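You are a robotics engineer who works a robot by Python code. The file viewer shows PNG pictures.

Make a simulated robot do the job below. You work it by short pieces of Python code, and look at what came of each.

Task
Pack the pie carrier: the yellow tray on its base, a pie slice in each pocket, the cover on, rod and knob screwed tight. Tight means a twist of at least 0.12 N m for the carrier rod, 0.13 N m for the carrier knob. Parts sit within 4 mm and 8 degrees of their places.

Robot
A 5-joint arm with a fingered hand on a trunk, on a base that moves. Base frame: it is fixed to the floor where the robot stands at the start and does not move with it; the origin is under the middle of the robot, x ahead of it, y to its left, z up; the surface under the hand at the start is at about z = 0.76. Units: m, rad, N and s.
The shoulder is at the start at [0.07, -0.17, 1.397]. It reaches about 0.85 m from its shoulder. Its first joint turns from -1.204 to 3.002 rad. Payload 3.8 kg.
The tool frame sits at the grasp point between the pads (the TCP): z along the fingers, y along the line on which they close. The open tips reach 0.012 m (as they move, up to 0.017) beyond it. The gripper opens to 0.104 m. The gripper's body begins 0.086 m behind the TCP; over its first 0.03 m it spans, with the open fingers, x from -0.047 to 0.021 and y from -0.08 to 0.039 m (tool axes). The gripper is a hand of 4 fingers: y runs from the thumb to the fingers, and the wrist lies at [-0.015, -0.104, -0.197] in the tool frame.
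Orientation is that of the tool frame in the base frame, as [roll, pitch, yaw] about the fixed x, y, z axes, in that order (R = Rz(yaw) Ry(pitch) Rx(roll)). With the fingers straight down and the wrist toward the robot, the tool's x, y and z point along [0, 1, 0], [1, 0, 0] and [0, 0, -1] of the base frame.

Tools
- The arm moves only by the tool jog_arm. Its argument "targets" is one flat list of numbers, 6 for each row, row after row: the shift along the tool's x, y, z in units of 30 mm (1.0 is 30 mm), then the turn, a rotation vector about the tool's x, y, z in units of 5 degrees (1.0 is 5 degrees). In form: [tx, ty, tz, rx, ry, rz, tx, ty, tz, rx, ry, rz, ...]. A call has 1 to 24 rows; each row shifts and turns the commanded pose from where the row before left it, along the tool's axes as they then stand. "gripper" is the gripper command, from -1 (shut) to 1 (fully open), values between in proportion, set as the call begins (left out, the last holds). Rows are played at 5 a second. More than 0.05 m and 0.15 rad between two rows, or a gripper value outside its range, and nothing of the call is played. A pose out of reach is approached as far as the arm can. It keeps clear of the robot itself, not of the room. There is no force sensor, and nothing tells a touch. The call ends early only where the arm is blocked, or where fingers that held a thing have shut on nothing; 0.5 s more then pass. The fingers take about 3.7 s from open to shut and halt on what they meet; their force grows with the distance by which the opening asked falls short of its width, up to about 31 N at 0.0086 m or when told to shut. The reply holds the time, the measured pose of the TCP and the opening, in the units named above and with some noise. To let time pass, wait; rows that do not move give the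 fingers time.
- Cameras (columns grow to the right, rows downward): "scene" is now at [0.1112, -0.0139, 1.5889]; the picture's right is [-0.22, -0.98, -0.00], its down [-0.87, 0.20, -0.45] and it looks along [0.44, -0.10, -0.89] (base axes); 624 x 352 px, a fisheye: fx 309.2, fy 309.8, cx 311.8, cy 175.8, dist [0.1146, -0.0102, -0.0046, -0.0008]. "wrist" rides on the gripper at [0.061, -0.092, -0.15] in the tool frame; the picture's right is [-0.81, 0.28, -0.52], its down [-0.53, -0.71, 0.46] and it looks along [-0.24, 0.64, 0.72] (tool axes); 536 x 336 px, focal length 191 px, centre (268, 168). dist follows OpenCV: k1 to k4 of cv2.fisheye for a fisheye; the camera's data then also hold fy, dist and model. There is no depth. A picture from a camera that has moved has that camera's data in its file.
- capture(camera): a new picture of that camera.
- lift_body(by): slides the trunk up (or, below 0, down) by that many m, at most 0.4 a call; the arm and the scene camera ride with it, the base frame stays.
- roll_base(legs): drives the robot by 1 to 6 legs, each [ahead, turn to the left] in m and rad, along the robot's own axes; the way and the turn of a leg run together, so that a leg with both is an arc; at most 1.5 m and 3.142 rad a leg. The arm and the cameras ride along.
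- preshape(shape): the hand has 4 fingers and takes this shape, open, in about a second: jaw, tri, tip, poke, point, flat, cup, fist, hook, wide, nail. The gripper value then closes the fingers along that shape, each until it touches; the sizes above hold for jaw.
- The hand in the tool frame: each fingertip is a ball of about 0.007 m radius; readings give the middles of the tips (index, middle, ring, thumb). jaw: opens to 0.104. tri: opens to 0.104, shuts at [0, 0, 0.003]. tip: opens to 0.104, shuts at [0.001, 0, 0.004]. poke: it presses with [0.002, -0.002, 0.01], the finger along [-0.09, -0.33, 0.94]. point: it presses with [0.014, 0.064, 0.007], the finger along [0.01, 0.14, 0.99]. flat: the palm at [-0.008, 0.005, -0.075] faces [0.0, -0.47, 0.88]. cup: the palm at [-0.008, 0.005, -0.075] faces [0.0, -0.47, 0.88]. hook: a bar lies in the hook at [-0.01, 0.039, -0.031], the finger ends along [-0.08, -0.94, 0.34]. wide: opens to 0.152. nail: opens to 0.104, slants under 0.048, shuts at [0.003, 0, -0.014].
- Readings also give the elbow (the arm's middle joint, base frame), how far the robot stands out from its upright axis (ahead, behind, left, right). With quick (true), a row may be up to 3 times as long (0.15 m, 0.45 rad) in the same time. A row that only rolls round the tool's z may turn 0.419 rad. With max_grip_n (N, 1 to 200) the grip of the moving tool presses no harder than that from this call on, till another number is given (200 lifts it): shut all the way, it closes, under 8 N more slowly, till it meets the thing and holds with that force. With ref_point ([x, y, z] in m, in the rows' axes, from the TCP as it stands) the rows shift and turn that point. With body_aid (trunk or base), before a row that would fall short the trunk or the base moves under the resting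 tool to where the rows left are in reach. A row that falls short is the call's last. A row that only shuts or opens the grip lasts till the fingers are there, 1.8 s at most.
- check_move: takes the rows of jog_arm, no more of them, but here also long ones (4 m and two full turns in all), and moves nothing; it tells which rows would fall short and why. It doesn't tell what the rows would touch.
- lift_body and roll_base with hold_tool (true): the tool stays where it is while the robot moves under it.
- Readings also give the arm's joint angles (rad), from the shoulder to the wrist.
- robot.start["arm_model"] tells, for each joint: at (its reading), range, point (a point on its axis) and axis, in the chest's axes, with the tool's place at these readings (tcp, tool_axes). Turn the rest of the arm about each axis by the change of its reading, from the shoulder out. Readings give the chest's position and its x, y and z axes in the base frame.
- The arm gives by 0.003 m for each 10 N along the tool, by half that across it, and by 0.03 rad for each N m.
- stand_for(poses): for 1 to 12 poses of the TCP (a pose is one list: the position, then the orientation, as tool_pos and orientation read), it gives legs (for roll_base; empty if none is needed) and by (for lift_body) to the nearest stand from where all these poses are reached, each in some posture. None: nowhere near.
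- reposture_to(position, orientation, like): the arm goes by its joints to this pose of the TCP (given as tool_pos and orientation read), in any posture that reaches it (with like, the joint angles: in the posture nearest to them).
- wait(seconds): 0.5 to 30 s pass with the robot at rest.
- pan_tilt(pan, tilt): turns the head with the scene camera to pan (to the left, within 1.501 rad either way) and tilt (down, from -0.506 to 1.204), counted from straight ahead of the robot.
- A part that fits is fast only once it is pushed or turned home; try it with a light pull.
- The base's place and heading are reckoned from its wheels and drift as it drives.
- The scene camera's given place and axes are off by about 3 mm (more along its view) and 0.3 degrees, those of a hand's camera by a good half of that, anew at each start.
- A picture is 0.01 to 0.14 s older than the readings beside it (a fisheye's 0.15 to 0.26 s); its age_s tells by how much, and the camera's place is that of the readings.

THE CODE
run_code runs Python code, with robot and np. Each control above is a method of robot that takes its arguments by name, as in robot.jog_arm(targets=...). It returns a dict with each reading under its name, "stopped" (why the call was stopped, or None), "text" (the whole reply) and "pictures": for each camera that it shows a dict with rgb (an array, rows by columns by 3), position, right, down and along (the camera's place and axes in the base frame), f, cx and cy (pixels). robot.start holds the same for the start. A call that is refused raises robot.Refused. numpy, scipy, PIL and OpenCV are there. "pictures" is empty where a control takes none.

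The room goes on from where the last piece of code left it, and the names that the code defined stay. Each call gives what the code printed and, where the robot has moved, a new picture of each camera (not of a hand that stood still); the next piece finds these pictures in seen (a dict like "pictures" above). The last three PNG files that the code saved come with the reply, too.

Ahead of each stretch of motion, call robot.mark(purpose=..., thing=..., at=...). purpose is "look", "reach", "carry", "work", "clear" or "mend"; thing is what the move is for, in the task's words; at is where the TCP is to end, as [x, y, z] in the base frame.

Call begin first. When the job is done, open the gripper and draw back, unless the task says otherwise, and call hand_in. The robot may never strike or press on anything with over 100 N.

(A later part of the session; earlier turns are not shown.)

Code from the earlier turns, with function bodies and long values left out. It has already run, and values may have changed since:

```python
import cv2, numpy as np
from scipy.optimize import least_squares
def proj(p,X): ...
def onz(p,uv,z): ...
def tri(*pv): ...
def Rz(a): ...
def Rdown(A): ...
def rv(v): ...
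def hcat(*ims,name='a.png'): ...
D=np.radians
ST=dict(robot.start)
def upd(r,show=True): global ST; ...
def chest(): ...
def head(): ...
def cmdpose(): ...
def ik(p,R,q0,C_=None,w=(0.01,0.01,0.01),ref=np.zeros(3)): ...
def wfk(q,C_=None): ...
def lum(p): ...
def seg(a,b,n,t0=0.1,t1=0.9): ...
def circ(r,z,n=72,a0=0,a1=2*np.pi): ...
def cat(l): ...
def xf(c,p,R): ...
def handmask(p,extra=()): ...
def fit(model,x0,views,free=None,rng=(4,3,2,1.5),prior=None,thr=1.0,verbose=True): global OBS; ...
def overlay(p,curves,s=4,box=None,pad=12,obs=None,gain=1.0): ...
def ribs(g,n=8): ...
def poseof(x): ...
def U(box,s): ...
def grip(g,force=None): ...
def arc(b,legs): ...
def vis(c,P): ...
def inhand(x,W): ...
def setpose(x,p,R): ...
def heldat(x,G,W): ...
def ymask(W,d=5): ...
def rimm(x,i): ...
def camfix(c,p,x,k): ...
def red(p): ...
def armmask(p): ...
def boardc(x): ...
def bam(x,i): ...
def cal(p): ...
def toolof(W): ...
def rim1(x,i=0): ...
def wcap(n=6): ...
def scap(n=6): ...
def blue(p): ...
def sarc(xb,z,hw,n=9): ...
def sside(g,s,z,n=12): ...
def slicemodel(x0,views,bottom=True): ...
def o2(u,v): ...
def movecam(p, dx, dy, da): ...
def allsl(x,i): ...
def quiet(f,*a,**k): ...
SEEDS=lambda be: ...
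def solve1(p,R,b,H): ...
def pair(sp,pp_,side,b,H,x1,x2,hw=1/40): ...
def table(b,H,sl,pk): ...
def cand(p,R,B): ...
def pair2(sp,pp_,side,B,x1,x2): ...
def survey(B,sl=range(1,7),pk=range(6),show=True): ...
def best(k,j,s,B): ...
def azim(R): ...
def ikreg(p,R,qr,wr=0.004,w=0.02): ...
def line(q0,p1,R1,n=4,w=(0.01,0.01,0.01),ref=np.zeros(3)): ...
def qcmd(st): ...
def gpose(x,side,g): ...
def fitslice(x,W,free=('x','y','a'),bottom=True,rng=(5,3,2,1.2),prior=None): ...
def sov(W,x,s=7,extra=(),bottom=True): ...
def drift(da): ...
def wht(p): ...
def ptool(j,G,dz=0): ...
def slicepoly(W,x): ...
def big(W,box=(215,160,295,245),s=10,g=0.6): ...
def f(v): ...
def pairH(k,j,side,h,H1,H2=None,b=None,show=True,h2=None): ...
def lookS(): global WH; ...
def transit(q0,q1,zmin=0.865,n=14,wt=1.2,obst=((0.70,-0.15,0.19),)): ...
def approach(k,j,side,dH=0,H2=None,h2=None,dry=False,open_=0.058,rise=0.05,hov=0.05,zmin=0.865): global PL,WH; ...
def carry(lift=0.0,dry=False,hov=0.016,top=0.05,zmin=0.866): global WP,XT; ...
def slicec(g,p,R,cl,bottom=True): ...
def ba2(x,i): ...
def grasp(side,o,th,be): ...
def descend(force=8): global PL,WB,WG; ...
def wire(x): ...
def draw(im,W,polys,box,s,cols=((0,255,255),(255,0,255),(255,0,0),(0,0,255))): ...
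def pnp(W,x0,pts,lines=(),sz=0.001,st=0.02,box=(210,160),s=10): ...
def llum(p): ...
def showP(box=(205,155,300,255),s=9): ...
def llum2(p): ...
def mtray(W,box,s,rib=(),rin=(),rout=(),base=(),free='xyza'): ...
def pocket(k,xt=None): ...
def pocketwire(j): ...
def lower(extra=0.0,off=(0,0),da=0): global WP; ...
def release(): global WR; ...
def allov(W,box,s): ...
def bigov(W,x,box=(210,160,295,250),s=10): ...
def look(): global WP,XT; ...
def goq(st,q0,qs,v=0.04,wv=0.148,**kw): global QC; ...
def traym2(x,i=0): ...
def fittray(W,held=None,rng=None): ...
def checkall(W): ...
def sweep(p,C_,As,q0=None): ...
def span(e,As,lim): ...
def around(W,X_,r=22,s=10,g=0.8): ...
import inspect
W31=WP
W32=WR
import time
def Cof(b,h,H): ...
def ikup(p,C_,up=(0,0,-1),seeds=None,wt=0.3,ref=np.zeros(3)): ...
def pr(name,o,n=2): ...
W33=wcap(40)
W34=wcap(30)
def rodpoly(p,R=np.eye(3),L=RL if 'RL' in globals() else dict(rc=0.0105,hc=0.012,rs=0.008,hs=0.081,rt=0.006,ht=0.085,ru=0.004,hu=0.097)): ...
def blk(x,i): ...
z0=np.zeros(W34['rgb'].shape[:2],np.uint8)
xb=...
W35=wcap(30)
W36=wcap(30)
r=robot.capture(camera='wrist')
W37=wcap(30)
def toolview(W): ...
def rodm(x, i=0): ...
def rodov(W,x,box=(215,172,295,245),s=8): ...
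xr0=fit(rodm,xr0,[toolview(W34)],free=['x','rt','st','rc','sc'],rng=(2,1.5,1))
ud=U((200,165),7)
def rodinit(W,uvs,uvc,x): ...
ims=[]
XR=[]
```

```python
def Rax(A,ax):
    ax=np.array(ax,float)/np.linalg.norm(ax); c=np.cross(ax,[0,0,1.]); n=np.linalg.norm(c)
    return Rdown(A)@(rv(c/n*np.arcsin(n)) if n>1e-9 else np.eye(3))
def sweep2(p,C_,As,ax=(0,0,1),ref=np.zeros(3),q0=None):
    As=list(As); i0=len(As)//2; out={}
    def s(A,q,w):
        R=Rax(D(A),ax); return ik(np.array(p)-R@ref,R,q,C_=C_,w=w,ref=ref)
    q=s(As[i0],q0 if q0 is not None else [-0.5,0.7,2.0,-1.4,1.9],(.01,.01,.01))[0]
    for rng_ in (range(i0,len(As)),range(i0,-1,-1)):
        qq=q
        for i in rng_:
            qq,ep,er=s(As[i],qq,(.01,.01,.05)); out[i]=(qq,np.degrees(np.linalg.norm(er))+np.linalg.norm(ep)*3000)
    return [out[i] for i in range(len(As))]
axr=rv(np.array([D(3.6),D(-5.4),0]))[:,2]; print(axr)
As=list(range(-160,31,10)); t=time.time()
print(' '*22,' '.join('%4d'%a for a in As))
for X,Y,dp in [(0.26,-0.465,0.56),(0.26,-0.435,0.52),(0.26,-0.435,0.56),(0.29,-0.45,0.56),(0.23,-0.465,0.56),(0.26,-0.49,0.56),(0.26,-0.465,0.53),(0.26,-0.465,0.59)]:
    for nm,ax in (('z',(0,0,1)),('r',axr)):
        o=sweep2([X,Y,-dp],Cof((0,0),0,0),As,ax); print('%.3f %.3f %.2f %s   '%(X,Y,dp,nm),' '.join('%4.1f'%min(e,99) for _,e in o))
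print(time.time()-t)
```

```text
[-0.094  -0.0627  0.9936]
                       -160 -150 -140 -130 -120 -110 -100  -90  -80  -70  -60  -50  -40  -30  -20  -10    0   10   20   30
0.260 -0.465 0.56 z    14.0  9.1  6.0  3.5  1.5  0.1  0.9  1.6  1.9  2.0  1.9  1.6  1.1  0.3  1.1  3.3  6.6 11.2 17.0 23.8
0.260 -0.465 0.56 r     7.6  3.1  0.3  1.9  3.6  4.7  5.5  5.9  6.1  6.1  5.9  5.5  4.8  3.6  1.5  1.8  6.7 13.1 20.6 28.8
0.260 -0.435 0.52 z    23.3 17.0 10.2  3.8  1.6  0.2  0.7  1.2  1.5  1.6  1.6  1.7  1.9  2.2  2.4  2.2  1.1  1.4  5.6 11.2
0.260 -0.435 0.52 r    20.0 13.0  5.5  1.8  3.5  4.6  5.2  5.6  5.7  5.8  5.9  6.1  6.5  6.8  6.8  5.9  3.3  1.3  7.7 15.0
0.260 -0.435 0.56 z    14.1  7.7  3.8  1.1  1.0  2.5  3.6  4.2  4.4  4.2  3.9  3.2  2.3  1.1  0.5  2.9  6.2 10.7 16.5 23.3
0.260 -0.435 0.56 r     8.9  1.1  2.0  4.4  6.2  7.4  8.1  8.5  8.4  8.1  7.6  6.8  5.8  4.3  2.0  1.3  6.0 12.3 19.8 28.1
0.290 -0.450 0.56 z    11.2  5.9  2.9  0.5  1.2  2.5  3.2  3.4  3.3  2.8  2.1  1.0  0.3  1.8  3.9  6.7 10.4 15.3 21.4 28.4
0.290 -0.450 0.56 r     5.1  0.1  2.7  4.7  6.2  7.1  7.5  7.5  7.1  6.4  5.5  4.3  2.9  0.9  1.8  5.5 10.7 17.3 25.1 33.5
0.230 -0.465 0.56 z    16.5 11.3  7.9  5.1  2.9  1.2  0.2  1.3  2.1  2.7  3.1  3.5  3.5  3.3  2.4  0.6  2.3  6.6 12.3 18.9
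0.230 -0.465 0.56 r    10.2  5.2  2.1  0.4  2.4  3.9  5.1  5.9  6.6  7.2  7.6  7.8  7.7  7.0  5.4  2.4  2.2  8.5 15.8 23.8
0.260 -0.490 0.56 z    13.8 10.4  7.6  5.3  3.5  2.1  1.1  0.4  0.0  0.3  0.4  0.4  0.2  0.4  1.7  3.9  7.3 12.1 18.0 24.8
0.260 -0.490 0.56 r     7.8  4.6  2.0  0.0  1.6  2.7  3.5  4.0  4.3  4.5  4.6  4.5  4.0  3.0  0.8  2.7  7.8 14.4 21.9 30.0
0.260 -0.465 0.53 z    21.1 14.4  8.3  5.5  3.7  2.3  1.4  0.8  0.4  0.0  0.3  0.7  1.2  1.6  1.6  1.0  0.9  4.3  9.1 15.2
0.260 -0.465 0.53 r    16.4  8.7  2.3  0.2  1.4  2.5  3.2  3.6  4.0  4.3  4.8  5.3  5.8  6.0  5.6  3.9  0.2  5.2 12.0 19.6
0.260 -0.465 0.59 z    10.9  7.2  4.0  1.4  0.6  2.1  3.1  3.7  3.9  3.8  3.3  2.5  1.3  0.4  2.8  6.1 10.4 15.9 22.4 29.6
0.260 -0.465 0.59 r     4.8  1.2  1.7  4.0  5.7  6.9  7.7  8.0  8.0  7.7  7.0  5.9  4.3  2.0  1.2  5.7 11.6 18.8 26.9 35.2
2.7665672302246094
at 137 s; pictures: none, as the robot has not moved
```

```python
CC=np.array([0.410,-0.157])
def legfor(X,Y):
    def f(v):
        b=arc((chest()[0][0],chest()[0][1],head()),[v]); return (Rz(-b[2])@np.r_[CC-b[:2],0])[:2]-[X,Y]
    v=least_squares(f,[-0.14,0.8]).x; return v,arc((chest()[0][0],chest()[0][1],head()),[v])
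print(' '*22,' '.join('%4d'%a for a in As))
for X,Y in [(0.26,-0.49),(0.28,-0.475),(0.28,-0.49),(0.26,-0.51)]:
    v,b=legfor(X,Y); print('leg',v,'stand',b[:2],np.degrees(b[2]))
    for nm,ax,dps in (('z',(0,0,1),(0.54,0.56,0.58)),('r',axr,(0.48,0.50,0.53))):
        for dp in dps:
            o=sweep2([X,Y,-dp],Cof((0,0),0,0),As,ax); print('%.3f %.3f %.2f %s   '%(X,Y,dp,nm),' '.join('%4.1f'%min(e,99) for _,e in o))
    for H in (1.25,1.3,1.35):
        pr('cover H%.2f'%H,ikup(np.array([0.70,-0.153,0.862]),Cof(b,b[2],H),seeds=[[0.6,0.8,0.7,-1.3,1.4]]),1)
    pr('knob',ikup(np.array([0.283,-0.323,0.782]),Cof(b,b[2],1.4)),1)
```

```text
-160 -150 -140 -130 -120 -110 -100  -90  -80  -70  -60  -50  -40  -30  -20  -10    0   10   20   30
leg [-0.1697  0.7953] stand [-0.1404 -0.088 ] 54.90146183814978
0.260 -0.490 0.54 z    18.2 12.1  8.9  6.7  5.0  3.7  2.7  2.1  1.5  1.1  0.6  0.0  0.4  0.6  0.3  1.0  3.6  7.7 13.1 19.4
0.260 -0.490 0.56 z    13.8 10.4  7.6  5.3  3.5  2.1  1.1  0.4  0.0  0.3  0.4  0.4  0.2  0.4  1.7  3.9  7.3 12.1 18.0 24.8
0.260 -0.490 0.58 z    12.4  9.0  6.2  3.8  2.0  0.6  0.4  1.1  1.4  1.5  1.3  0.9  0.1  1.2  3.2  6.1 10.2 15.5 21.9 29.0
0.260 -0.490 0.48 r    28.1 21.2 13.5  6.6  4.9  4.1  3.5  2.9  2.0  0.2  2.8  7.5 12.9 18.3 23.3 28.0 32.3 36.2 39.8 43.2
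0.260 -0.490 0.50 r    23.5 16.0  8.3  4.5  3.2  2.3  1.6  1.0  0.2  1.0  2.9  5.5  8.7 12.0 15.4 18.5 21.5  4.8  1.7  8.4
0.260 -0.490 0.53 r    15.1  7.7  4.1  2.2  0.8  0.3  1.0  1.6  2.2  2.8  3.7  4.6  5.5  6.0  5.5  3.4  0.7  6.5 13.4 20.9
   cover H1.25 [ 0.72  0.86  0.56 -1.26  1.25] ep 0.0000 tilt err 0.0 A -50
   cover H1.30 [ 0.72  0.82  0.38 -1.    1.15] ep 0.0000 tilt err 0.0 A -42
   cover H1.35 [ 0.61  0.79  0.35 -0.71  1.08] ep 0.0005 tilt err 5.0 A -29
   knob [-0.82  0.65  1.64 -1.21  2.39] ep 0.0000 tilt err 0.0 A -60
leg [-0.1606  0.7342] stand [-0.1359 -0.0795] 51.4020886024779
0.280 -0.475 0.54 z    16.8 10.2  6.5  4.3  2.6  1.5  0.8  0.4  0.3  0.4  0.5  0.7  0.9  1.3  2.2  3.8  6.6 10.8 16.2 22.7
0.280 -0.475 0.56 z    11.7  8.0  5.2  2.9  1.2  0.0  0.7  1.1  1.2  1.0  0.6  0.0  0.7  1.9  3.6  6.1  9.7 14.5 20.5 27.5
0.280 -0.475 0.58 z    10.2  6.8  3.9  1.6  0.1  1.4  2.2  2.6  2.6  2.3  1.7  0.8  0.5  2.2  4.5  7.7 12.0 17.5 23.9 31.1
0.280 -0.475 0.48 r    27.9 21.1 13.4  5.5  2.2  1.6  1.4  1.3  1.1  0.4  1.1  3.7  7.5 12.0 16.6 21.1 25.3 29.3 32.9 36.4
0.280 -0.475 0.50 r    23.1 15.8  7.8  1.8  0.7  0.0  0.4  0.5  0.7  1.0  1.8  3.2  5.0  7.1  8.8  9.3  6.2  0.9  5.5 12.5
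0.280 -0.475 0.53 r    14.5  6.6  1.6  0.2  1.5  2.4  2.8  3.0  3.1  3.1  3.1  3.3  3.4  3.2  2.3  0.0  4.0  9.7 16.6 24.4
   cover H1.25 [ 0.7   0.82  0.66 -1.27  1.19] ep 0.0000 tilt err 0.0 A -46
   cover H1.30 [ 0.7   0.78  0.49 -1.03  1.11] ep 0.0000 tilt err 0.0 A -39
   cover H1.35 [ 0.66  0.75  0.35 -0.71  0.99] ep 0.0004 tilt err 3.6 A -27
   knob [-0.77  0.64  1.64 -1.25  2.35] ep 0.0000 tilt err 0.0 A -63
leg [-0.1806  0.7735] stand [-0.1506 -0.0921] 53.65513827744931
0.280 -0.490 0.54 z    16.0 10.1  7.4  5.3  3.8  2.7  2.0  1.6  1.5  1.4  1.4  1.4  1.4  1.7  2.4  4.1  7.0 11.3 16.8 23.4
0.280 -0.490 0.56 z    11.9  8.7  6.1  3.9  2.3  1.2  0.4  0.0  0.1  0.0  0.3  0.7  1.4  2.4  4.0  6.5 10.2 15.1 21.2 28.1
0.280 -0.490 0.58 z    10.6  7.4  4.7  2.6  0.9  0.3  1.1  1.5  1.5  1.3  0.7  0.1  1.2  2.8  5.1  8.3 12.6 18.1 24.6 31.8
0.280 -0.490 0.48 r    27.5 20.3 12.5  5.1  3.5  3.0  2.8  2.6  2.3  1.3  0.7  4.1  8.6 13.6 18.5 23.2 27.5 31.6 35.3 38.8
0.280 -0.490 0.50 r    22.4 14.8  6.9  3.0  2.0  1.3  1.0  0.8  0.5  0.1  1.3  3.0  5.3  7.6  9.5  9.3  5.5  0.1  6.6 13.6
0.280 -0.490 0.53 r    13.3  5.6  2.6  0.9  0.3  1.1  1.6  1.8  1.9  2.1  2.4  2.8  3.1  3.1  2.1  0.3  4.6 10.4 17.5 25.2
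   cover H1.25 [ 0.76  0.84  0.52 -1.16  1.12] ep 0.0000 tilt err 0.0 A -42
   cover H1.30 [ 0.75  0.81  0.35 -0.89  1.02] ep 0.0001 tilt err 1.2 A -34
   cover H1.35 [ 0.6   0.77  0.35 -0.59  0.98] ep 0.0010 tilt err 8.1 A -21
   knob [-0.78  0.65  1.63 -1.22  2.34] ep 0.0000 tilt err 0.0 A -59
leg [-0.1978  0.8479] stand [-0.1602 -0.1064] 57.91339188179329
0.260 -0.510 0.54 z    17.3 12.6 10.1  8.0  6.4  5.2  4.3  3.6  3.0  2.3  1.6  0.8  0.1  0.3  0.1  1.5  4.4  8.7 14.2 20.7
0.260 -0.510 0.56 z    14.2 11.2  8.6  6.5  4.9  3.6  2.6  1.9  1.4  1.0  0.7  0.5  0.6  1.1  2.3  4.6  8.2 13.1 19.2 26.0
0.260 -0.510 0.58 z    12.8  9.8  7.2  5.0  3.3  2.0  1.0  0.4  0.0  0.2  0.2  0.1  0.8  2.0  4.0  7.0 11.2 16.7 23.1 30.2
0.260 -0.510 0.48 r    27.7 20.4 12.8  7.6  6.6  5.9  5.3  4.6  3.4  1.0  3.0  8.7 14.8 20.5 25.7 30.5 34.9 38.9 42.5 45.9
0.260 -0.510 0.50 r    22.6 14.9  8.1  6.1  4.9  4.1  3.4  2.6  1.6  0.1  2.5  5.7  9.4 13.2 16.9 20.4 23.7  2.7  3.8 10.5
0.260 -0.510 0.53 r    13.7  7.7  5.4  3.7  2.4  1.4  0.6  0.1  0.8  1.8  2.9  4.1  5.2  5.7  5.1  2.6  1.9  7.9 14.9 22.5
   cover H1.25 [ 0.81  0.89  0.37 -1.08  1.11] ep 0.0000 tilt err 0.0 A -42
   cover H1.30 [ 0.69  0.85  0.35 -0.86  1.1 ] ep 0.0003 tilt err 4.3 A -34
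   cover H1.35 [ 0.52  0.82  0.35 -0.52  1.06] ep 0.0015 tilt err 11.3 A -19
   knob [-0.82  0.66  1.62 -1.18  2.37] ep 0.0000 tilt err 0.0 A -55
at 137 s; pictures: none, as the robot has not moved
```

```python
st=cmdpose(); q0=qcmd(st); Cp,CR=chest()
p1=Cp+CR@[0.265,-0.43,0]; p1[2]=0.916
q1,ep,er=ik(p1,Rax(head()+D(-30),axr),[-0.5,0.7,2.0,-1.0,1.5]); print(q1,ep,np.degrees(er))
qs=line(q0,st[0]+[0.008,0.014,0.015],st[1],2)
qs+=transit(qs[-1],q1,0.895,obst=((0.385,-0.44,0.085),))
goq(st,q0,qs,v=0.025,wv=0.11,dry=True)
goq(st,q0,qs,v=0.025,wv=0.11)
W38=wcap(20); print(ST['fingertips'])
x=fit(rodm,XR[-1],[toolview(W38)],free=['x','y','rx','ry'],rng=(2,1.5,1))
hcat(big(W37,(215,172,295,245),7),rodov(W38,x,s=7),name='b.png')
```

```text
[-0.8912  1.1059  1.9414 -0.6439  1.5753] [ 0.  0. -0.] [ 0.6629  6.5554 -0.3058]
  line end err mm [-0.  0. -0.] deg [-0.4 -0.5  0.2]
  z 0.879..0.916 maxtilt 5 elbow zmin 1.30
    [ 0.237 -0.51   0.879] A -70 tilt 0 [-0.95  1.02  1.75 -0.95  2.19]
    [ 0.25  -0.496  0.894] A -66 tilt 1 [-0.97  1.07  1.82 -0.99  2.18]
    [ 0.266 -0.477  0.896] A -60 tilt 1 [-0.96  1.07  1.85 -0.95  2.1 ]
    [ 0.28  -0.458  0.897] A -54 tilt 2 [-0.94  1.07  1.87 -0.91  2.02]
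    [ 0.291 -0.441  0.9  ] A -48 tilt 4 [-0.93  1.08  1.89 -0.87  1.93]
    [ 0.299 -0.425  0.903] A -42 tilt 4 [-0.92  1.08  1.91 -0.82  1.84]
    [ 0.306 -0.409  0.905] A -35 tilt 5 [-0.92  1.09  1.93 -0.77  1.76]
    [ 0.314 -0.394  0.909] A -29 tilt 5 [-0.91  1.09  1.94 -0.72  1.68]
    [ 0.326 -0.384  0.914] A -23 tilt 5 [-0.9   1.1   1.94 -0.66  1.6 ]
    [ 0.331 -0.381  0.916] A -21 tilt 5 [-0.89  1.11  1.94 -0.64  1.58]
rows 10 max 0.025 0.110 every row is in reach
  z 0.879..0.916 maxtilt 5 elbow zmin 1.30
rows 10 max 0.025 0.110 every row is in reach
t 139.9 tcp [0.3299, -0.3813, 0.917] A -21.0 z [-0.026  0.079 -0.997] w 0.004 q [-0.899  1.117  1.944 -0.641  1.588] chest [-0.0003, 0.0, 1.4281] h 9.33
[[0.0101, 0.0115, 0.0054], [-0.0085, -0.0003, 0.0009], [-0.0246, -0.0059, -0.0656], [0.0003, -0.0117, 0.003]]
x=0.0025(0.0001)  y=0.0018(0.0001)  rx=2.8577(0.1360)  ry=-2.4507(0.1231)
  n/rms [(24, 0.23), (23, 0.21)]
at 140 s; pictures: scene, wrist, b.png
```

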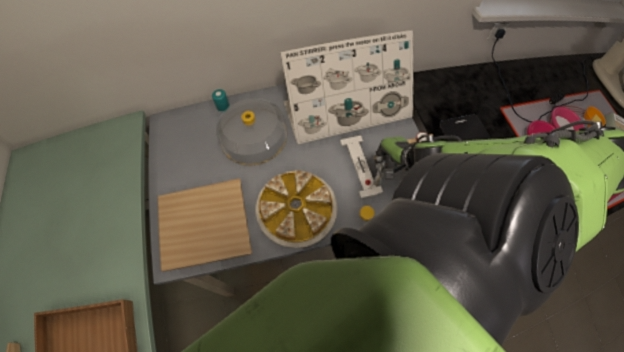

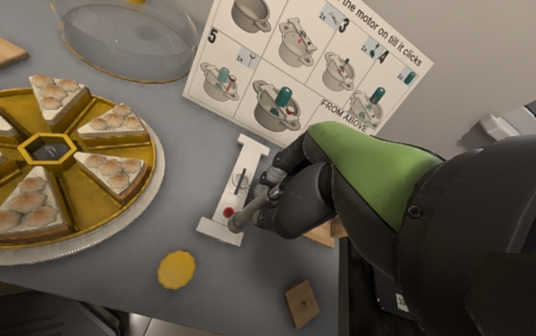

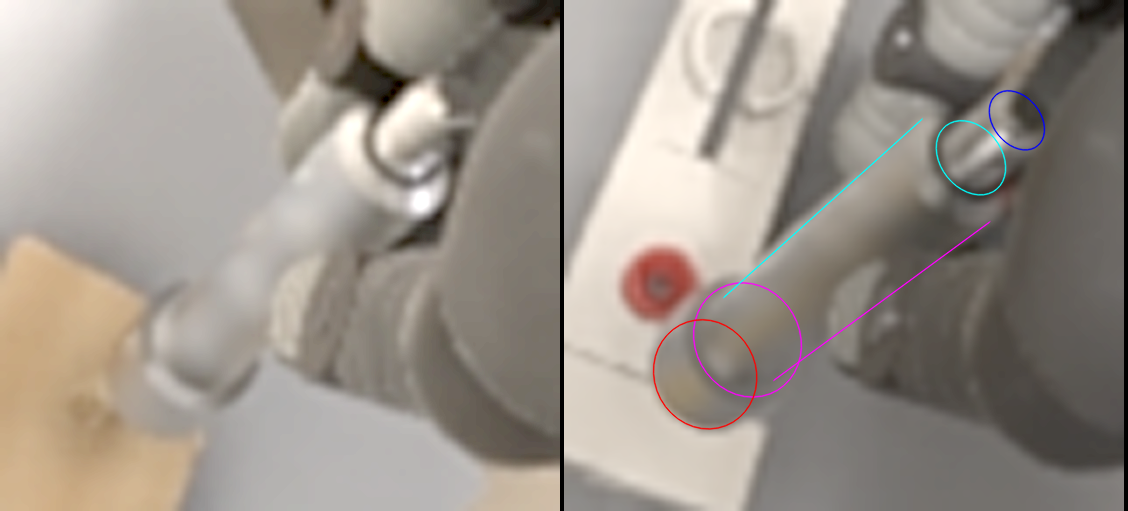

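```python
XR.append(x); S38=scap(20); W38=wcap(30)
v,b=legfor(0.275,-0.481); print(v,b,np.degrees(b[2]))
upd(robot.roll_base(legs=[[float(v[0]),float(v[1])]]))
W39=wcap(30); print(ST['fingertips'],ST['robot x, y, heading'])
x=fit(rodm,XR[-1],[toolview(W39)],free=['x','y','rx','ry'],rng=(2,1.5,1))
hcat(big(W39,(205,172,295,262),7),rodov(W39,x,(205,172,295,262),s=7),name='b.png')
```

```text
[-0.1658  0.7551] [-0.1391 -0.0833  0.918 ] 52.59998465319128
t 142.4 tcp [0.3635, -0.1195, 0.9164] A 23.8 z [-0.074  0.042 -0.996] w 0.0038 q [-0.895  1.11   1.944 -0.642  1.581] chest [-0.1384, -0.0844, 1.4285] h 54.41
[[0.0101, 0.0115, 0.0054], [-0.0085, -0.0003, 0.0009], [-0.0246, -0.0059, -0.0656], [0.0003, -0.0117, 0.003]] [-0.1384, -0.0838, 0.946]
x=0.0027(0.0001)  y=0.0017(0.0001)  rx=2.2113(0.1665)  ry=-2.0436(0.1539)
  n/rms [(21, 0.38), (21, 0.22)]
at 142 s; pictures: scene, wrist, b.png
```

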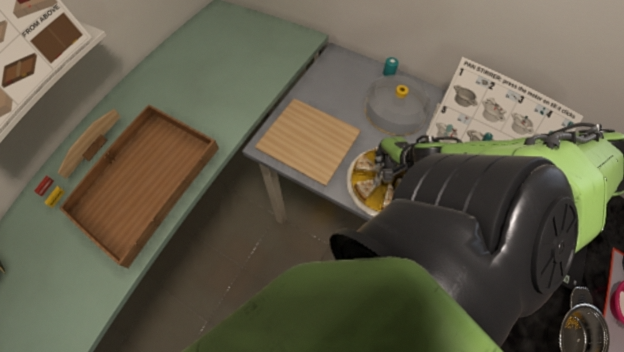

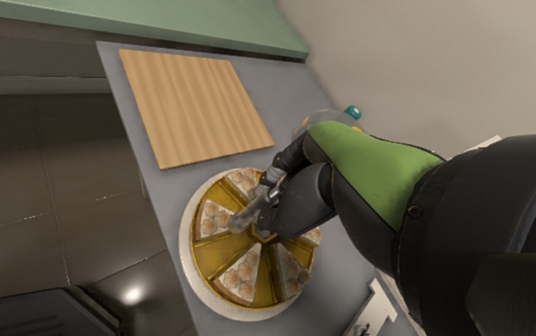

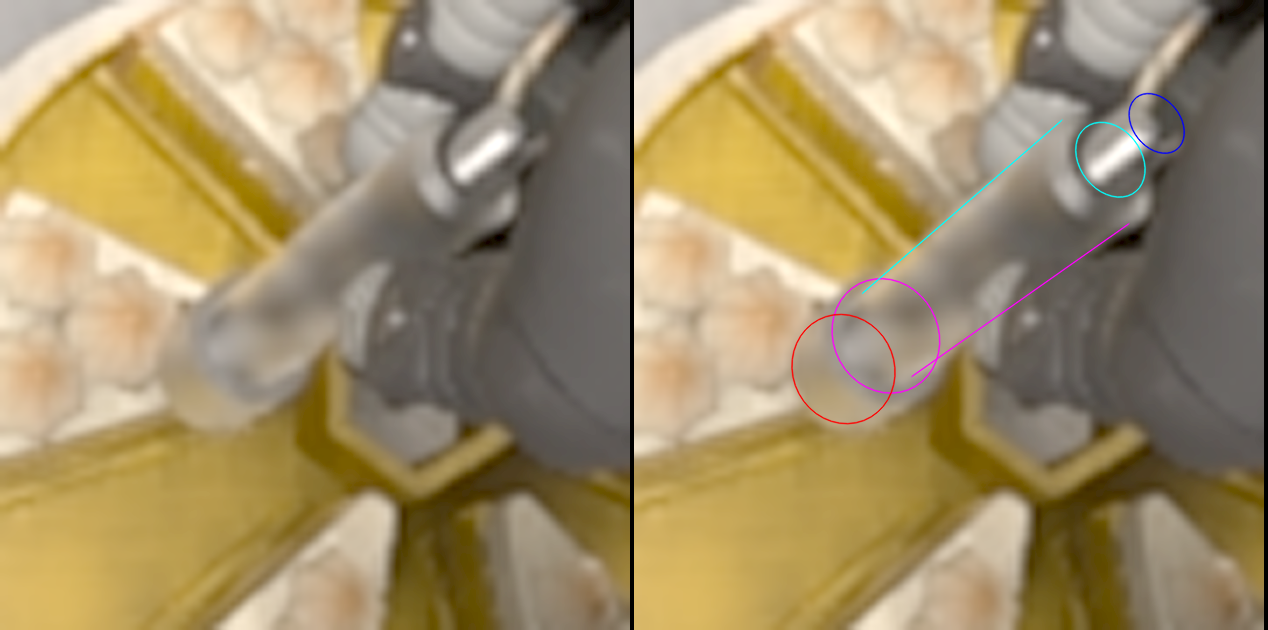

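```python
hub=onz(W39,U((205,172),7)(420,490),0.80); print(hub)
XT=fittray(W39)
checkall(W39)
hcat(allov(W39,(170,155,335,330),6),name='b.png')
hcat(around(S38,np.array([0.33,-0.381,0.88]),20,16),name='a.png')
```

```text
[ 0.3909 -0.1689  0.8   ]
x=0.4069(0.0001)  y=-0.1535(0.0001)  z=0.7828(0.0004)  a=14.5164(0.1288)
  n/rms [(30, 0.33), (26, 0.45), (47, 0.46), (15, 0.63)]
x=0.3550(0.0002)  y=-0.0980(0.0001)  a=-45.6977(0.4964)
   -> 2 [-0.0016  0.0019  0.    ] -0.2
x=28.4787(113385.8975)  y=29.1817(118752.7100)  a=-204.7015(278143.0604)
   -> 0 [-34.4544 -21.3623   0.    ] -39.2
x=0.4594(0.0000)  y=-0.2056(0.0000)  a=135.2898(0.0000)
   -> 5 [ 0.0003 -0.0009  0.    ] 0.8
x=0.4258(0.0002)  y=-0.0810(0.0003)  a=-106.9871(0.5056)
   -> 1 [-0.0006 -0.0011  0.    ] -1.5
x=0.3348(0.0001)  y=-0.1734(0.0002)  a=13.5956(0.5123)
   -> 3 [-0.0005 -0.0012  0.    ] -0.9
x=0.3873(0.0002)  y=-0.2254(0.0002)  a=74.1219(0.7437)
   -> 4 [-0.0002 -0.0003  0.    ] -0.4
box 360 155;
at 142 s; pictures: b.png, a.png
```

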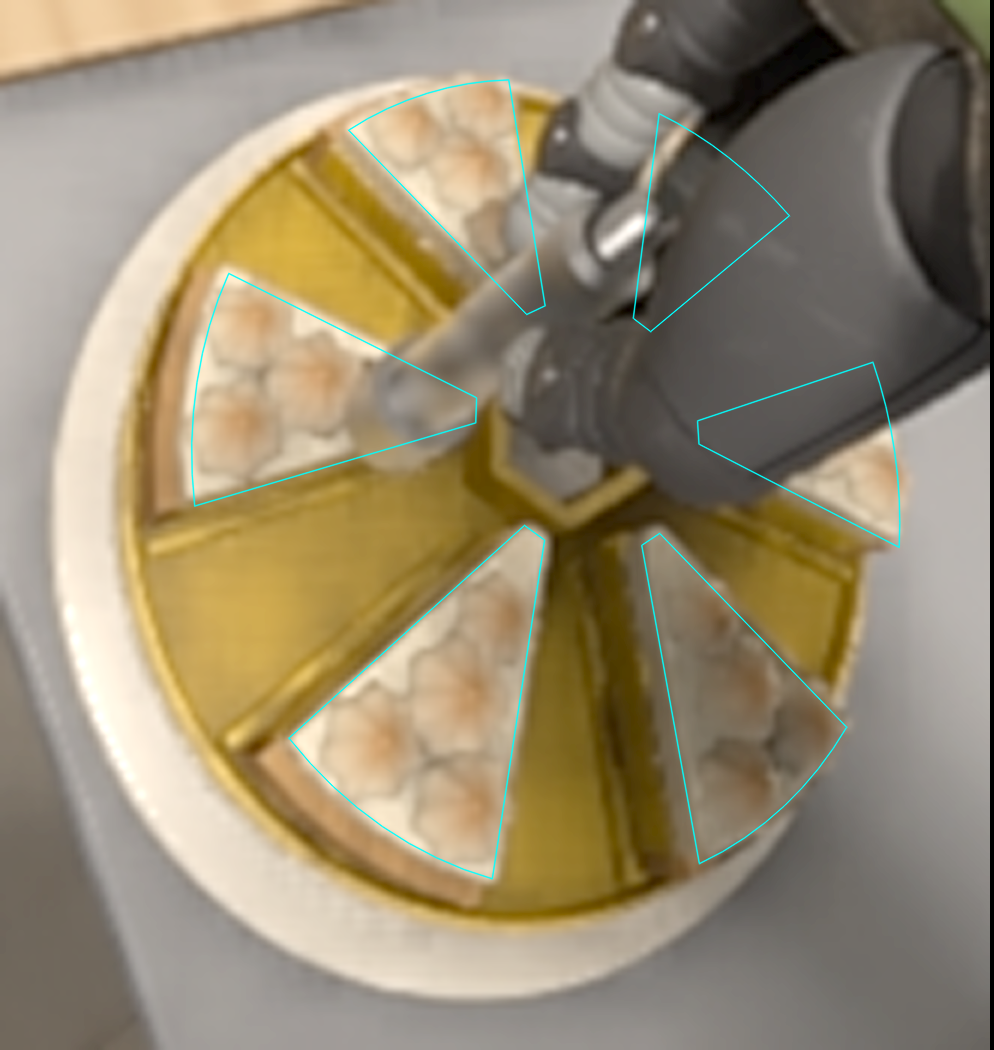

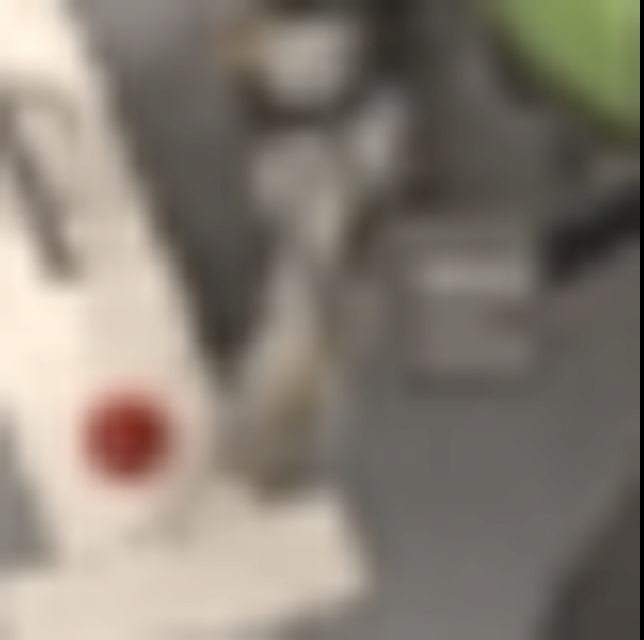

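```python
xb2=fit(blk,dict(xb,z=0.767,x=0.2346,y=-0.5148,s=0.0266,dx=0,dy=0),[dict(W38,mask=z0)],free=['x','y','a','s'],rng=(5,3,2,1.5))
for W in (W33,W34,W35,W36,W37):
    xx=fit(blk,dict(xb,z=0.767,x=0.2346,y=-0.5148,s=0.0266,dx=0,dy=0),[dict(W,mask=z0)],free=['x','y','a','s'],rng=(3,2,1.5),verbose=False)
    X,e=tri((W,proj(W,[xx['x'],xx['y'],0.767])),(W38,proj(W38,[xb2['x'],xb2['y'],0.767]))); print(X,e,round(xx['s'],4))
XTs=XT; x38=fittray(W38)
hcat(around(W38,np.array([0.2346,-0.5148,0.767]),32,9),around(W31,np.array([0.409,-0.159,0.79]),26,11),name='b.png')
```

```text
x=0.2318(0.0001)  y=-0.5176(0.0002)  a=21.4252(0.4100)  s=0.0271(0.0001)
  n/rms [(14, 0.34), (14, 0.31), (14, 0.44), (14, 0.3)]
[ 0.2339 -0.5112  0.7761] [array([0.5, 0.5]), array([-0.1, -0.7])] 0.0265
[ 0.2347 -0.5086  0.78  ] [array([0.8, 0.8]), array([-0.1, -1. ])] 0.0266
[ 0.2346 -0.5077  0.7814] [array([0.6, 0.7]), array([-0.1, -0.8])] 0.0265
[ 0.2331 -0.5124  0.7745] [array([0.2, 0.2]), array([-0. , -0.3])] 0.0266
[ 0.2333 -0.5118  0.7755] [array([0.2, 0.3]), array([-0. , -0.4])] 0.0268
x=0.4068(0.0001)  y=-0.1581(0.0001)  z=0.7823(0.0003)  a=15.2854(0.0675)
  n/rms [(29, 0.63), (48, 0.68), (34, 0.88), (32, 0.58)]
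box 267 268; box 167 155;
at 142 s; pictures: b.png
```

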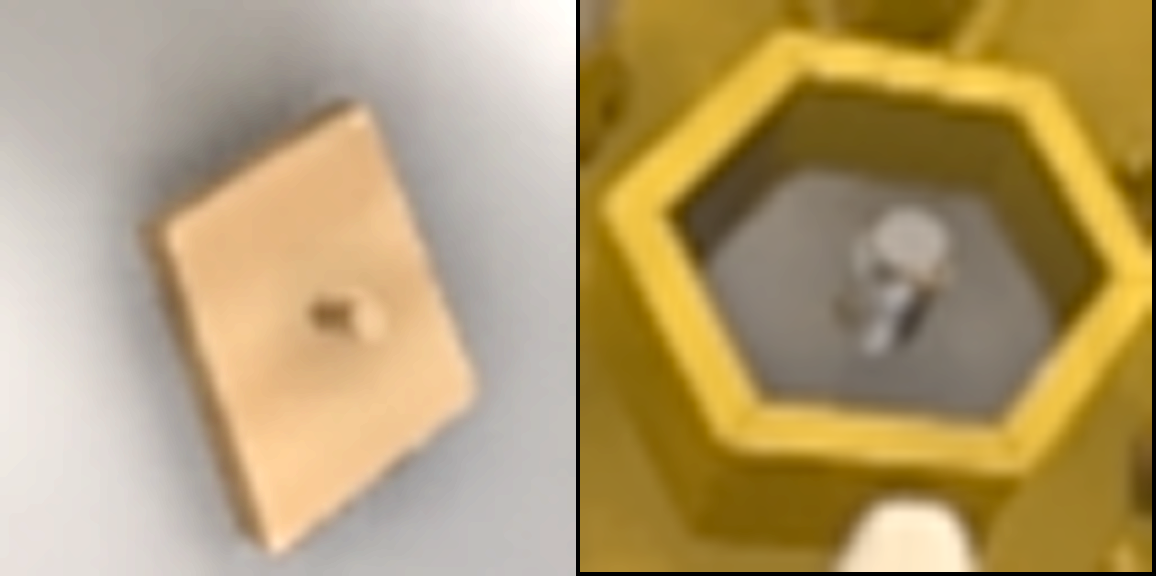

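```python
XT=XTs
def rodpose(x,k=0.977):
    c=np.array(toolview(W38)['position']); R=rv(np.array([D(x['rx']),D(x['ry']),0])); p=np.array([x['x'],x['y'],x['z']])
    return c+k*(p+R[:,2]*x['sb']-c),R[:,2]
XRD=XR[-1]; RB,RA=rodpose(XRD); print(RB,RA,RB-RA*(RB[2]-0.004))
CC=np.array([XT['x'],XT['y']]); Cp,CR=chest(); hd=np.degrees(head())
As=list(range(-100,81,10))
print(' '*10,' '.join('%4d'%a for a in As))
for H in (1.385,1.40,1.415,1.4285):
    for nm,ax in (('z',(0,0,1)),('r',RA)):
        o=sweep2([*CC,0.794],Cof(Cp,head(),H),As,ax,ref=RB if nm=='r' else np.array([0.002,0,0.069])); print('%.3f %s   '%(H,nm),' '.join('%4.1f'%min(e,99) for _,e in o))
ue=U((167,155),11); print(onz(W31,ue(910-580,238),0.80),onz(W31,ue(910-580,238),0.803),onz(W31,ue(880-580,310),0.79))
```

```text
[ 0.0008 -0.0039  0.069 ] [-0.0427 -0.0498  0.9978] [ 0.0036 -0.0007  0.0041]
           -100  -90  -80  -70  -60  -50  -40  -30  -20  -10    0   10   20   30   40   50   60   70   80
1.385 z    18.7 12.4  7.4  5.8  4.5  3.6  3.0  2.5  2.0  1.4  0.6  0.5  1.5  2.2  2.4  1.5  0.6  4.1  8.7
1.385 r    16.7  9.4  4.3  2.7  1.6  0.8  0.2  0.3  0.9  1.6  2.5  3.6  4.5  5.0  4.7  3.1  0.0  4.5 10.1
1.400 z    15.3  9.2  6.5  4.8  3.5  2.5  1.9  1.4  1.0  0.6  0.1  0.4  0.7  0.7  0.1  1.4  4.2  8.2 13.3
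1.400 r    12.7  5.7  3.4  1.7  0.5  0.4  1.0  1.5  1.9  2.4  2.9  3.3  3.6  3.3  2.2  0.0  3.7  8.7 14.8
1.415 z    11.7  7.9  5.6  3.8  2.5  1.5  0.8  0.3  0.0  0.2  0.4  0.4  0.2  0.4  1.6  3.8  7.1 11.7 17.3
1.415 r     8.4  4.7  2.5  0.7  0.5  1.5  2.1  2.6  2.9  3.1  3.2  3.2  2.9  2.0  0.3  2.6  6.8 12.3 18.9
1.429 z    10.0  7.1  4.8  3.0  1.5  0.5  0.2  0.6  0.9  0.9  0.8  0.5  0.1  1.2  2.9  5.6  9.4 14.4 20.4
1.429 r     6.7  3.9  1.6  0.1  1.5  2.4  3.1  3.5  3.7  3.7  3.6  3.2  2.4  1.0  1.2  4.6  9.3 15.2 22.3
[ 0.4097 -0.1594  0.8   ] [ 0.4079 -0.1594  0.803 ] [ 0.4074 -0.1594  0.79  ]
at 142 s; pictures: none, as the robot has not moved
```

```python
def rodq(c,A,q0,ax=None,ref=None,w=(.01,.01,.05)):
    ax=RA if ax is None else ax; ref=RB if ref is None else ref
    R=Rax(D(A),ax); return ik(np.array(c)-R@ref,R,q0,w=w,ref=ref)
st=cmdpose(); q0=qcmd(st)
qa=rodq([*CC,0.838],39,q0)[0]; qb=rodq([*CC,0.82],39,qa)[0]; qc,ep,er=rodq([*CC,0.806],39,qb); print(np.degrees(er))
qs=line(q0,*wfk(qa),3)+[qb,qc]
goq(st,q0,qs,v=0.018,wv=0.1)
W40=wcap(40); print(ST['fingertips'],wfk(QC)[0],toolof(W40)[0])
XT=fittray(W40)
x=fit(rodm,XRD,[toolview(W40)],free=['x','y','rx','ry'],rng=(1.5,1))
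hcat(big(W40,(200,172,295,262),7),rodov(W40,XRD,(200,172,295,262),s=7),name='b.png')
```

```text
[-0.1639  0.3084  0.003 ]
  line end err mm [ 0. -0.  0.] deg [-0.  0.  0.]
  z 0.875..0.915 maxtilt 5 elbow zmin 1.28
rows 7 max 0.016 0.071 every row is in reach
t 144.8 tcp [0.4092, -0.1569, 0.8742] A 39.0 z [ 0.009  0.065 -0.998] w 0.0026 q [-0.801  1.005  1.569 -0.159  1.234] chest [-0.1389, -0.0849, 1.4285] h 54.41
[[0.0096, 0.0121, 0.005], [-0.0085, -0.0003, 0.0009], [-0.0246, -0.0059, -0.0656], [0.0003, -0.0117, 0.003]] [ 0.4097 -0.1562  0.8752] [ 0.4097 -0.1568  0.875 ]
x=0.4085(0.0001)  y=-0.1524(0.0002)  z=0.7819(0.0003)  a=15.7156(0.1642)
  n/rms [(14, 0.85), (15, 0.29), (33, 0.24), (14, 0.83)]
x=0.0023(0.0001)  y=0.0015(0.0001)  rx=0.8866(0.1856)  ry=-2.5735(0.2519)
  n/rms [(23, 0.2), (7, 0.08)]
at 145 s; pictures: scene, wrist, b.png
```

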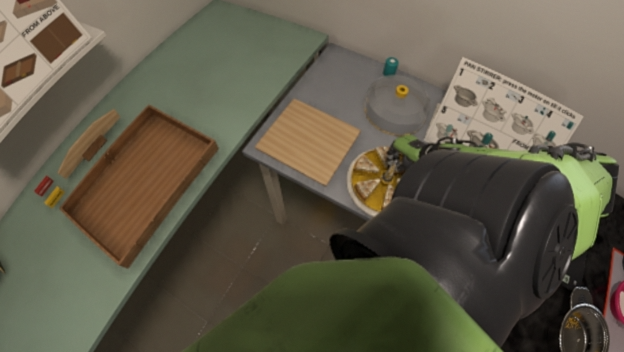

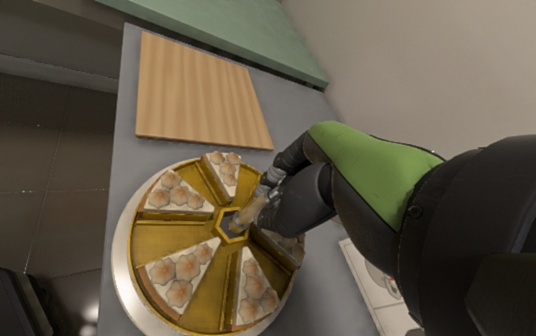

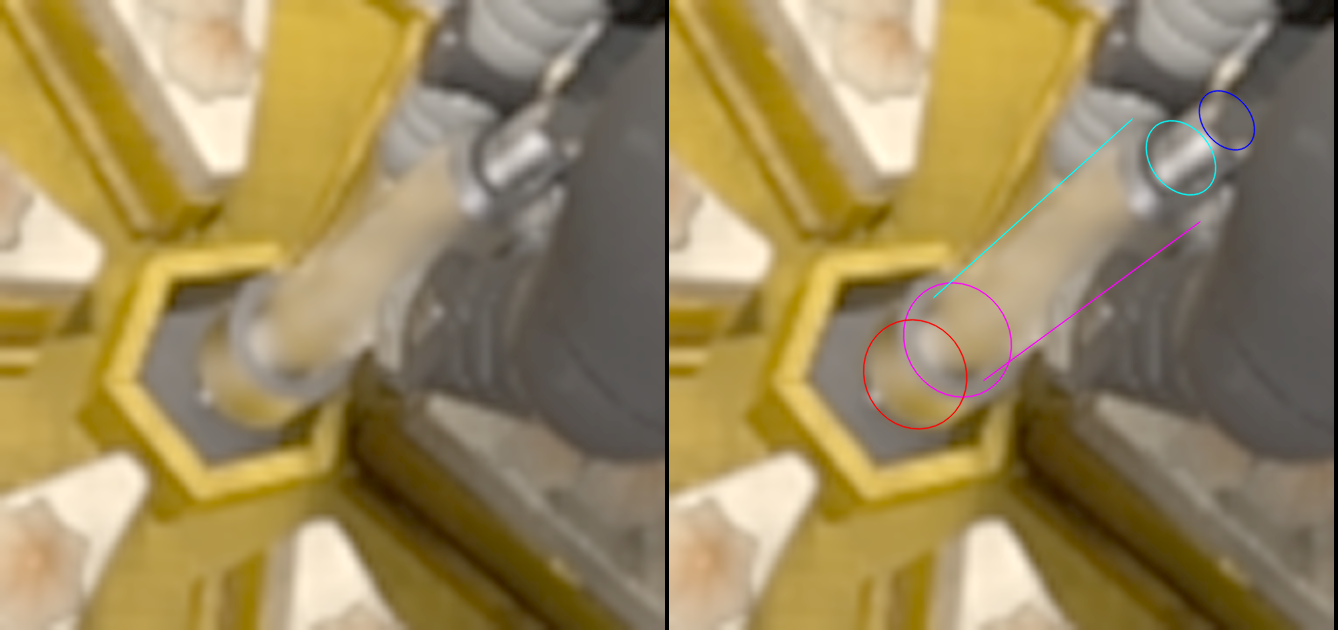

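```python
print(XT)
def hubm(x,i=0):
    p,R=poseof(x); ap=x['ap']; rr=ap/np.cos(np.pi/6)
    c=[(rr*np.cos(a),rr*np.sin(a),x['hz']) for a in np.arange(7)*np.pi/3+x['ph']]
    return [(*xf(seg(c[k],c[k+1],8,0.15,0.85),p,R),'ridge',llum) for k in range(6)]
XTs=XT; x31=fittray(W31); x32=fittray(W32)
for W,xx in ((W31,x31),(W32,x32)):
    h=fit(hubm,dict(xx,ap=0.019,hz=0.018,ph=np.pi/6),[dict(W,mask=z0)],free=['y','hz','ap','ph'],rng=(3,2,1))
m=z0.copy(); cv2.fillPoly(m,[np.array([(239,205),(262,188),(290,200),(255,226),(243,229),(233,218)],np.int32)],1)
h40=fit(hubm,dict(XT,ap=h['ap'],hz=h['hz'],ph=np.pi/6),[dict(W40,mask=m)],free=['x','y','ap','ph'],rng=(3,2,1))
box=(208,198,262,250); s=16
tp,tR=toolof(W40); print('foot',tp+tR@RB,'axis',tR@RA)
im=np.ascontiguousarray(big(W40,box,s)); P=[]
for r,z in [(0.004,0.004),(0.003,0.016)]:
    c=circ(r,z,40)[0]; P.append(np.vstack([c,c[:1]])+[h40['x'],h40['y'],h40['z']])
im=draw(rodov(W40,XRD,box,s),W40,P,np.array(box),s,cols=((0,255,0),(255,255,255)))
hcat(big(W40,box,s),im,name='b.png'); hcat(overlay(W40,traym2(XT)+hubm(h40),5),name='a.png')
```

```text
{'rr': 0.1065, 'hr': 0.003661123120146025, 'hb': 0.0022218636601739005, 'hh': 0.01691271624137454, 'ap': 0.01827363153557234, 'w0': 0.0085, 'w1': 0.0308, 'x': 0.40852559661481896, 'y': -0.15237594441499416, 'z': 0.7818540488100915, 'a': 15.715595087160091, 'rx': 0, 'ry': 0}
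x=0.4091(0.0001)  y=-0.1587(0.0001)  z=0.7836(0.0002)  a=13.9359(0.0562)
  n/rms [(24, 0.68), (30, 0.32), (16, 1.12), (17, 0.88)]
x=0.4107(0.0001)  y=-0.1588(0.0001)  z=0.7841(0.0002)  a=14.1446(0.0487)
  n/rms [(22, 0.62), (38, 0.2), (14, 0.98), (10, 1.0)]
y=-0.1592(0.0002)  hz=0.0130(0.0002)  ap=0.0192(0.0001)  ph=0.5280(0.0168)
  n/rms [(8, 0.45), (4, 0.86), (8, 0.15), (8, 0.13), (8, 0.75)]
y=-0.1588(0.0001)  hz=0.0151(0.0001)  ap=0.0178(0.0001)  ph=0.5302(0.0107)
  n/rms [(8, 0.17), (8, 0.14), (8, 0.21), (8, 0.17), (8, 0.06), (8, 0.25)]
x=0.4108(0.0002)  y=-0.1508(0.0001)  ap=0.0182(0.0001)  ph=0.5207(0.0169)
  n/rms [(8, 0.15), (8, 0.25), (1, 0.06), (8, 0.07), (3, 0.34)]
foot [ 0.4066 -0.1541  0.806 ] axis [-0.0057  0.0013 -1.    ]
at 145 s; pictures: b.png, a.png
```

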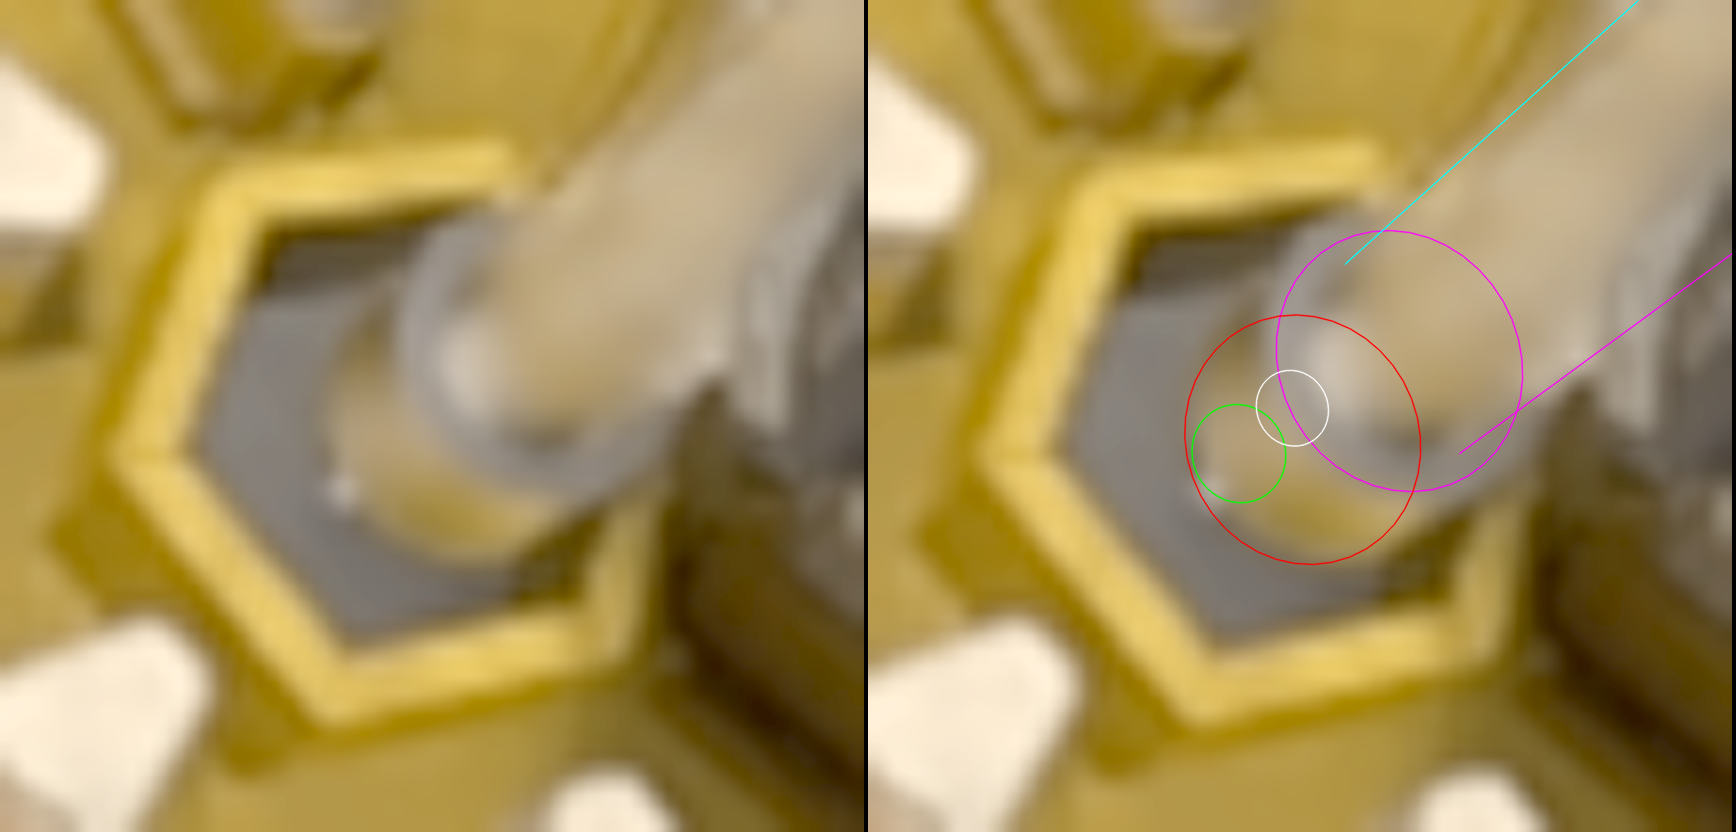

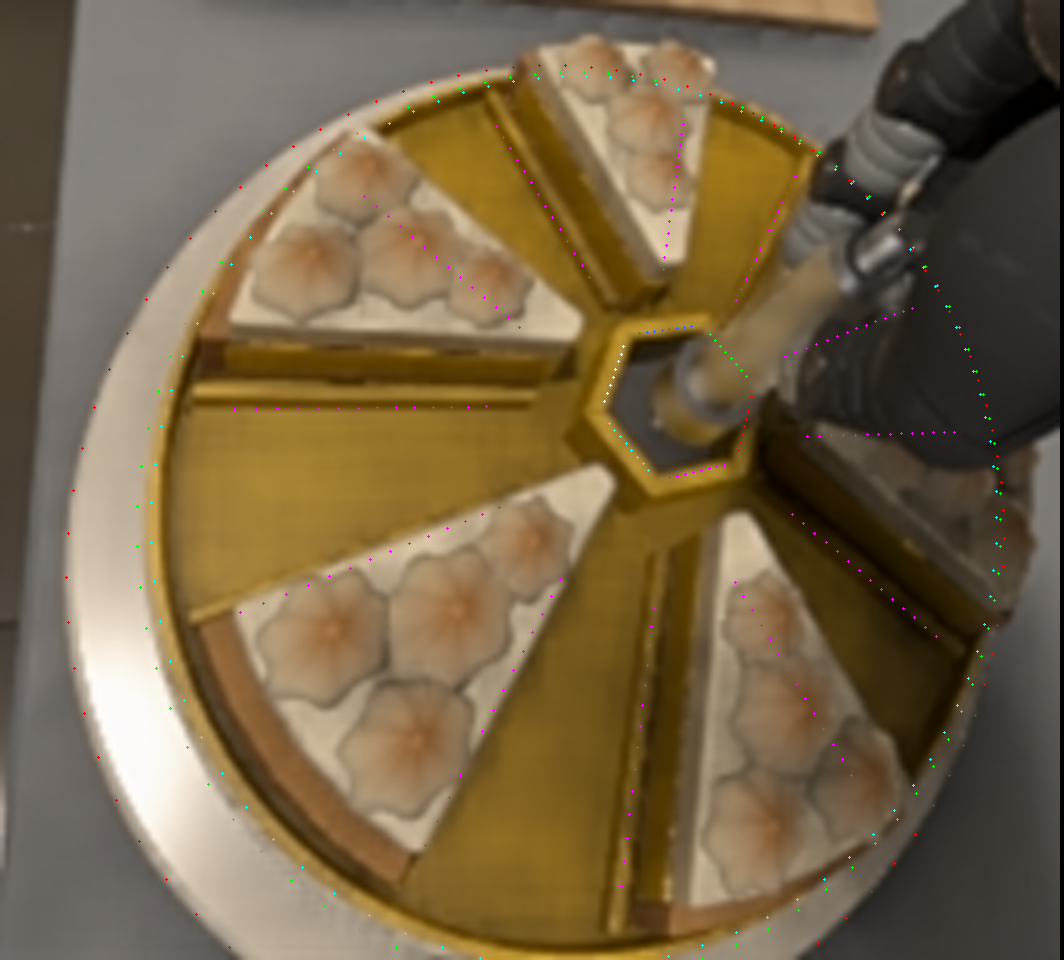

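```python
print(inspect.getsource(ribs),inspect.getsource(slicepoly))
def hexsegs(ap,z,n=8):
    rr=ap/np.cos(np.pi/6); c=[(rr*np.cos(a),rr*np.sin(a),z) for a in np.arange(7)*np.pi/3+np.pi/6]
    S_=[seg(c[k],c[k+1],n,0.18,0.82) for k in range(6)]; return np.vstack([s_[0] for s_ in S_]),np.vstack([s_[1] for s_ in S_])
def carm(x,i=0):
    g=lambda k:x.get(k+str(i),x.get(k)); p=np.array([g('x'),g('y'),g('z')]); R=Rz(D(g('a'))); pb=p+R@[x['ox'],x['oy'],0]
    return [(*xf(circ(x['rb'],x['zb'],120),pb,R),'in',lum),(*xf(ribs(x,14),p,R),'ridge',lum),(*xf(circ(x['ri'],x['hr'],120),p,R),'out',lum),(*xf(hexsegs(x['ai'],x['hh']),p,R),'out',lum),(*xf(hexsegs(x['ao'],x['hh']),p,R),'in',lum)]
def carmask(W,x,extra=()):
    global XT
    sv=XT; XT=dict(XT,**{k:x[k] for k in 'xyza'}); ps=[slicepoly(W,setpose({},*pocket(j))) for j in range(6)]; XT=sv
    return handmask(W,ps+list(extra))
rodmask=[(237,207),(262,188),(290,200),(255,226),(246,231),(233,218)]
VS=[W31,W32,W38,W39,W40]; X0=[x31,x32,x38,dict(x=0.4069,y=-0.1535,z=0.7828,a=14.5),dict(x=0.4095,y=-0.1515,z=0.783,a=14.7)]
VM=[dict(W,mask=carmask(W,x,[rodmask] if i>1 else [])) for i,(W,x) in enumerate(zip(VS,X0))]
xc=dict(XT,rb=0.1203,zb=-0.0112,ri=0.1052,ai=0.0165,ao=0.021,hh=0.016,ox=0,oy=0)
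for i,x in enumerate(X0):
    for k in 'xyza': xc[k+str(i)]=x[k]
pf=[k+str(i) for i in range(5) for k in 'xyza']
xc=fit(carm,xc,VM,free=pf,rng=(4,3,2),thr=2.0,verbose=False)
xc=fit(carm,xc,VM,free=pf+['zb','ri','ai','ao','hh','ox','oy','hr','w0','w1'],rng=(2,1.5,1),thr=2.0)
hcat(overlay(W40,carm(xc,4),5),name='a.png')
```

```text
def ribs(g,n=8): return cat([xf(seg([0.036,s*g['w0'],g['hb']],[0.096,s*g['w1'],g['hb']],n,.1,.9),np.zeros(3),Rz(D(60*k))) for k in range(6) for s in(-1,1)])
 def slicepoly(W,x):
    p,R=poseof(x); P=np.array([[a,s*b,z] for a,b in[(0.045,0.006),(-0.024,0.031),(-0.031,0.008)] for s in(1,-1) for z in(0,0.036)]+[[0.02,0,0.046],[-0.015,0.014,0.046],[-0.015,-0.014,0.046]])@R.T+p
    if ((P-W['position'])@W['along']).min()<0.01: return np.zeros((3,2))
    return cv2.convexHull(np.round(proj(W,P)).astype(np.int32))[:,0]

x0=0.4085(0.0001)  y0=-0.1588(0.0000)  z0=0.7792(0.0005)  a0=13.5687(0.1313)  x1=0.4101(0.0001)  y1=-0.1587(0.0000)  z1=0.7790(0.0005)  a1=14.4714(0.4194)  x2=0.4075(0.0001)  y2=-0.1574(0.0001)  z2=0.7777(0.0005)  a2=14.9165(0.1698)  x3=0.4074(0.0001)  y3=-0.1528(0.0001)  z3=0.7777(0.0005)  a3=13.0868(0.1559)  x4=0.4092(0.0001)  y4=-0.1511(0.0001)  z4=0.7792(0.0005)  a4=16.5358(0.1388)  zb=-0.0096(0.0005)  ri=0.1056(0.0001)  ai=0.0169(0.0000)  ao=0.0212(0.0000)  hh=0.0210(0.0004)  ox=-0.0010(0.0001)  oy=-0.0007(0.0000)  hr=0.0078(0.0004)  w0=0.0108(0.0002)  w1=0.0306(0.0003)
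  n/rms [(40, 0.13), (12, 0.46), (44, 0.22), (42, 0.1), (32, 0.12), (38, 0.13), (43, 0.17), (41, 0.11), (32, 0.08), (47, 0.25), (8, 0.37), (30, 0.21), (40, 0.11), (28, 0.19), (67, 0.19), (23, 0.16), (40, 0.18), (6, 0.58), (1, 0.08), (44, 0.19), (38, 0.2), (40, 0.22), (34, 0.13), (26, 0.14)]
at 145 s; pictures: a.png
```

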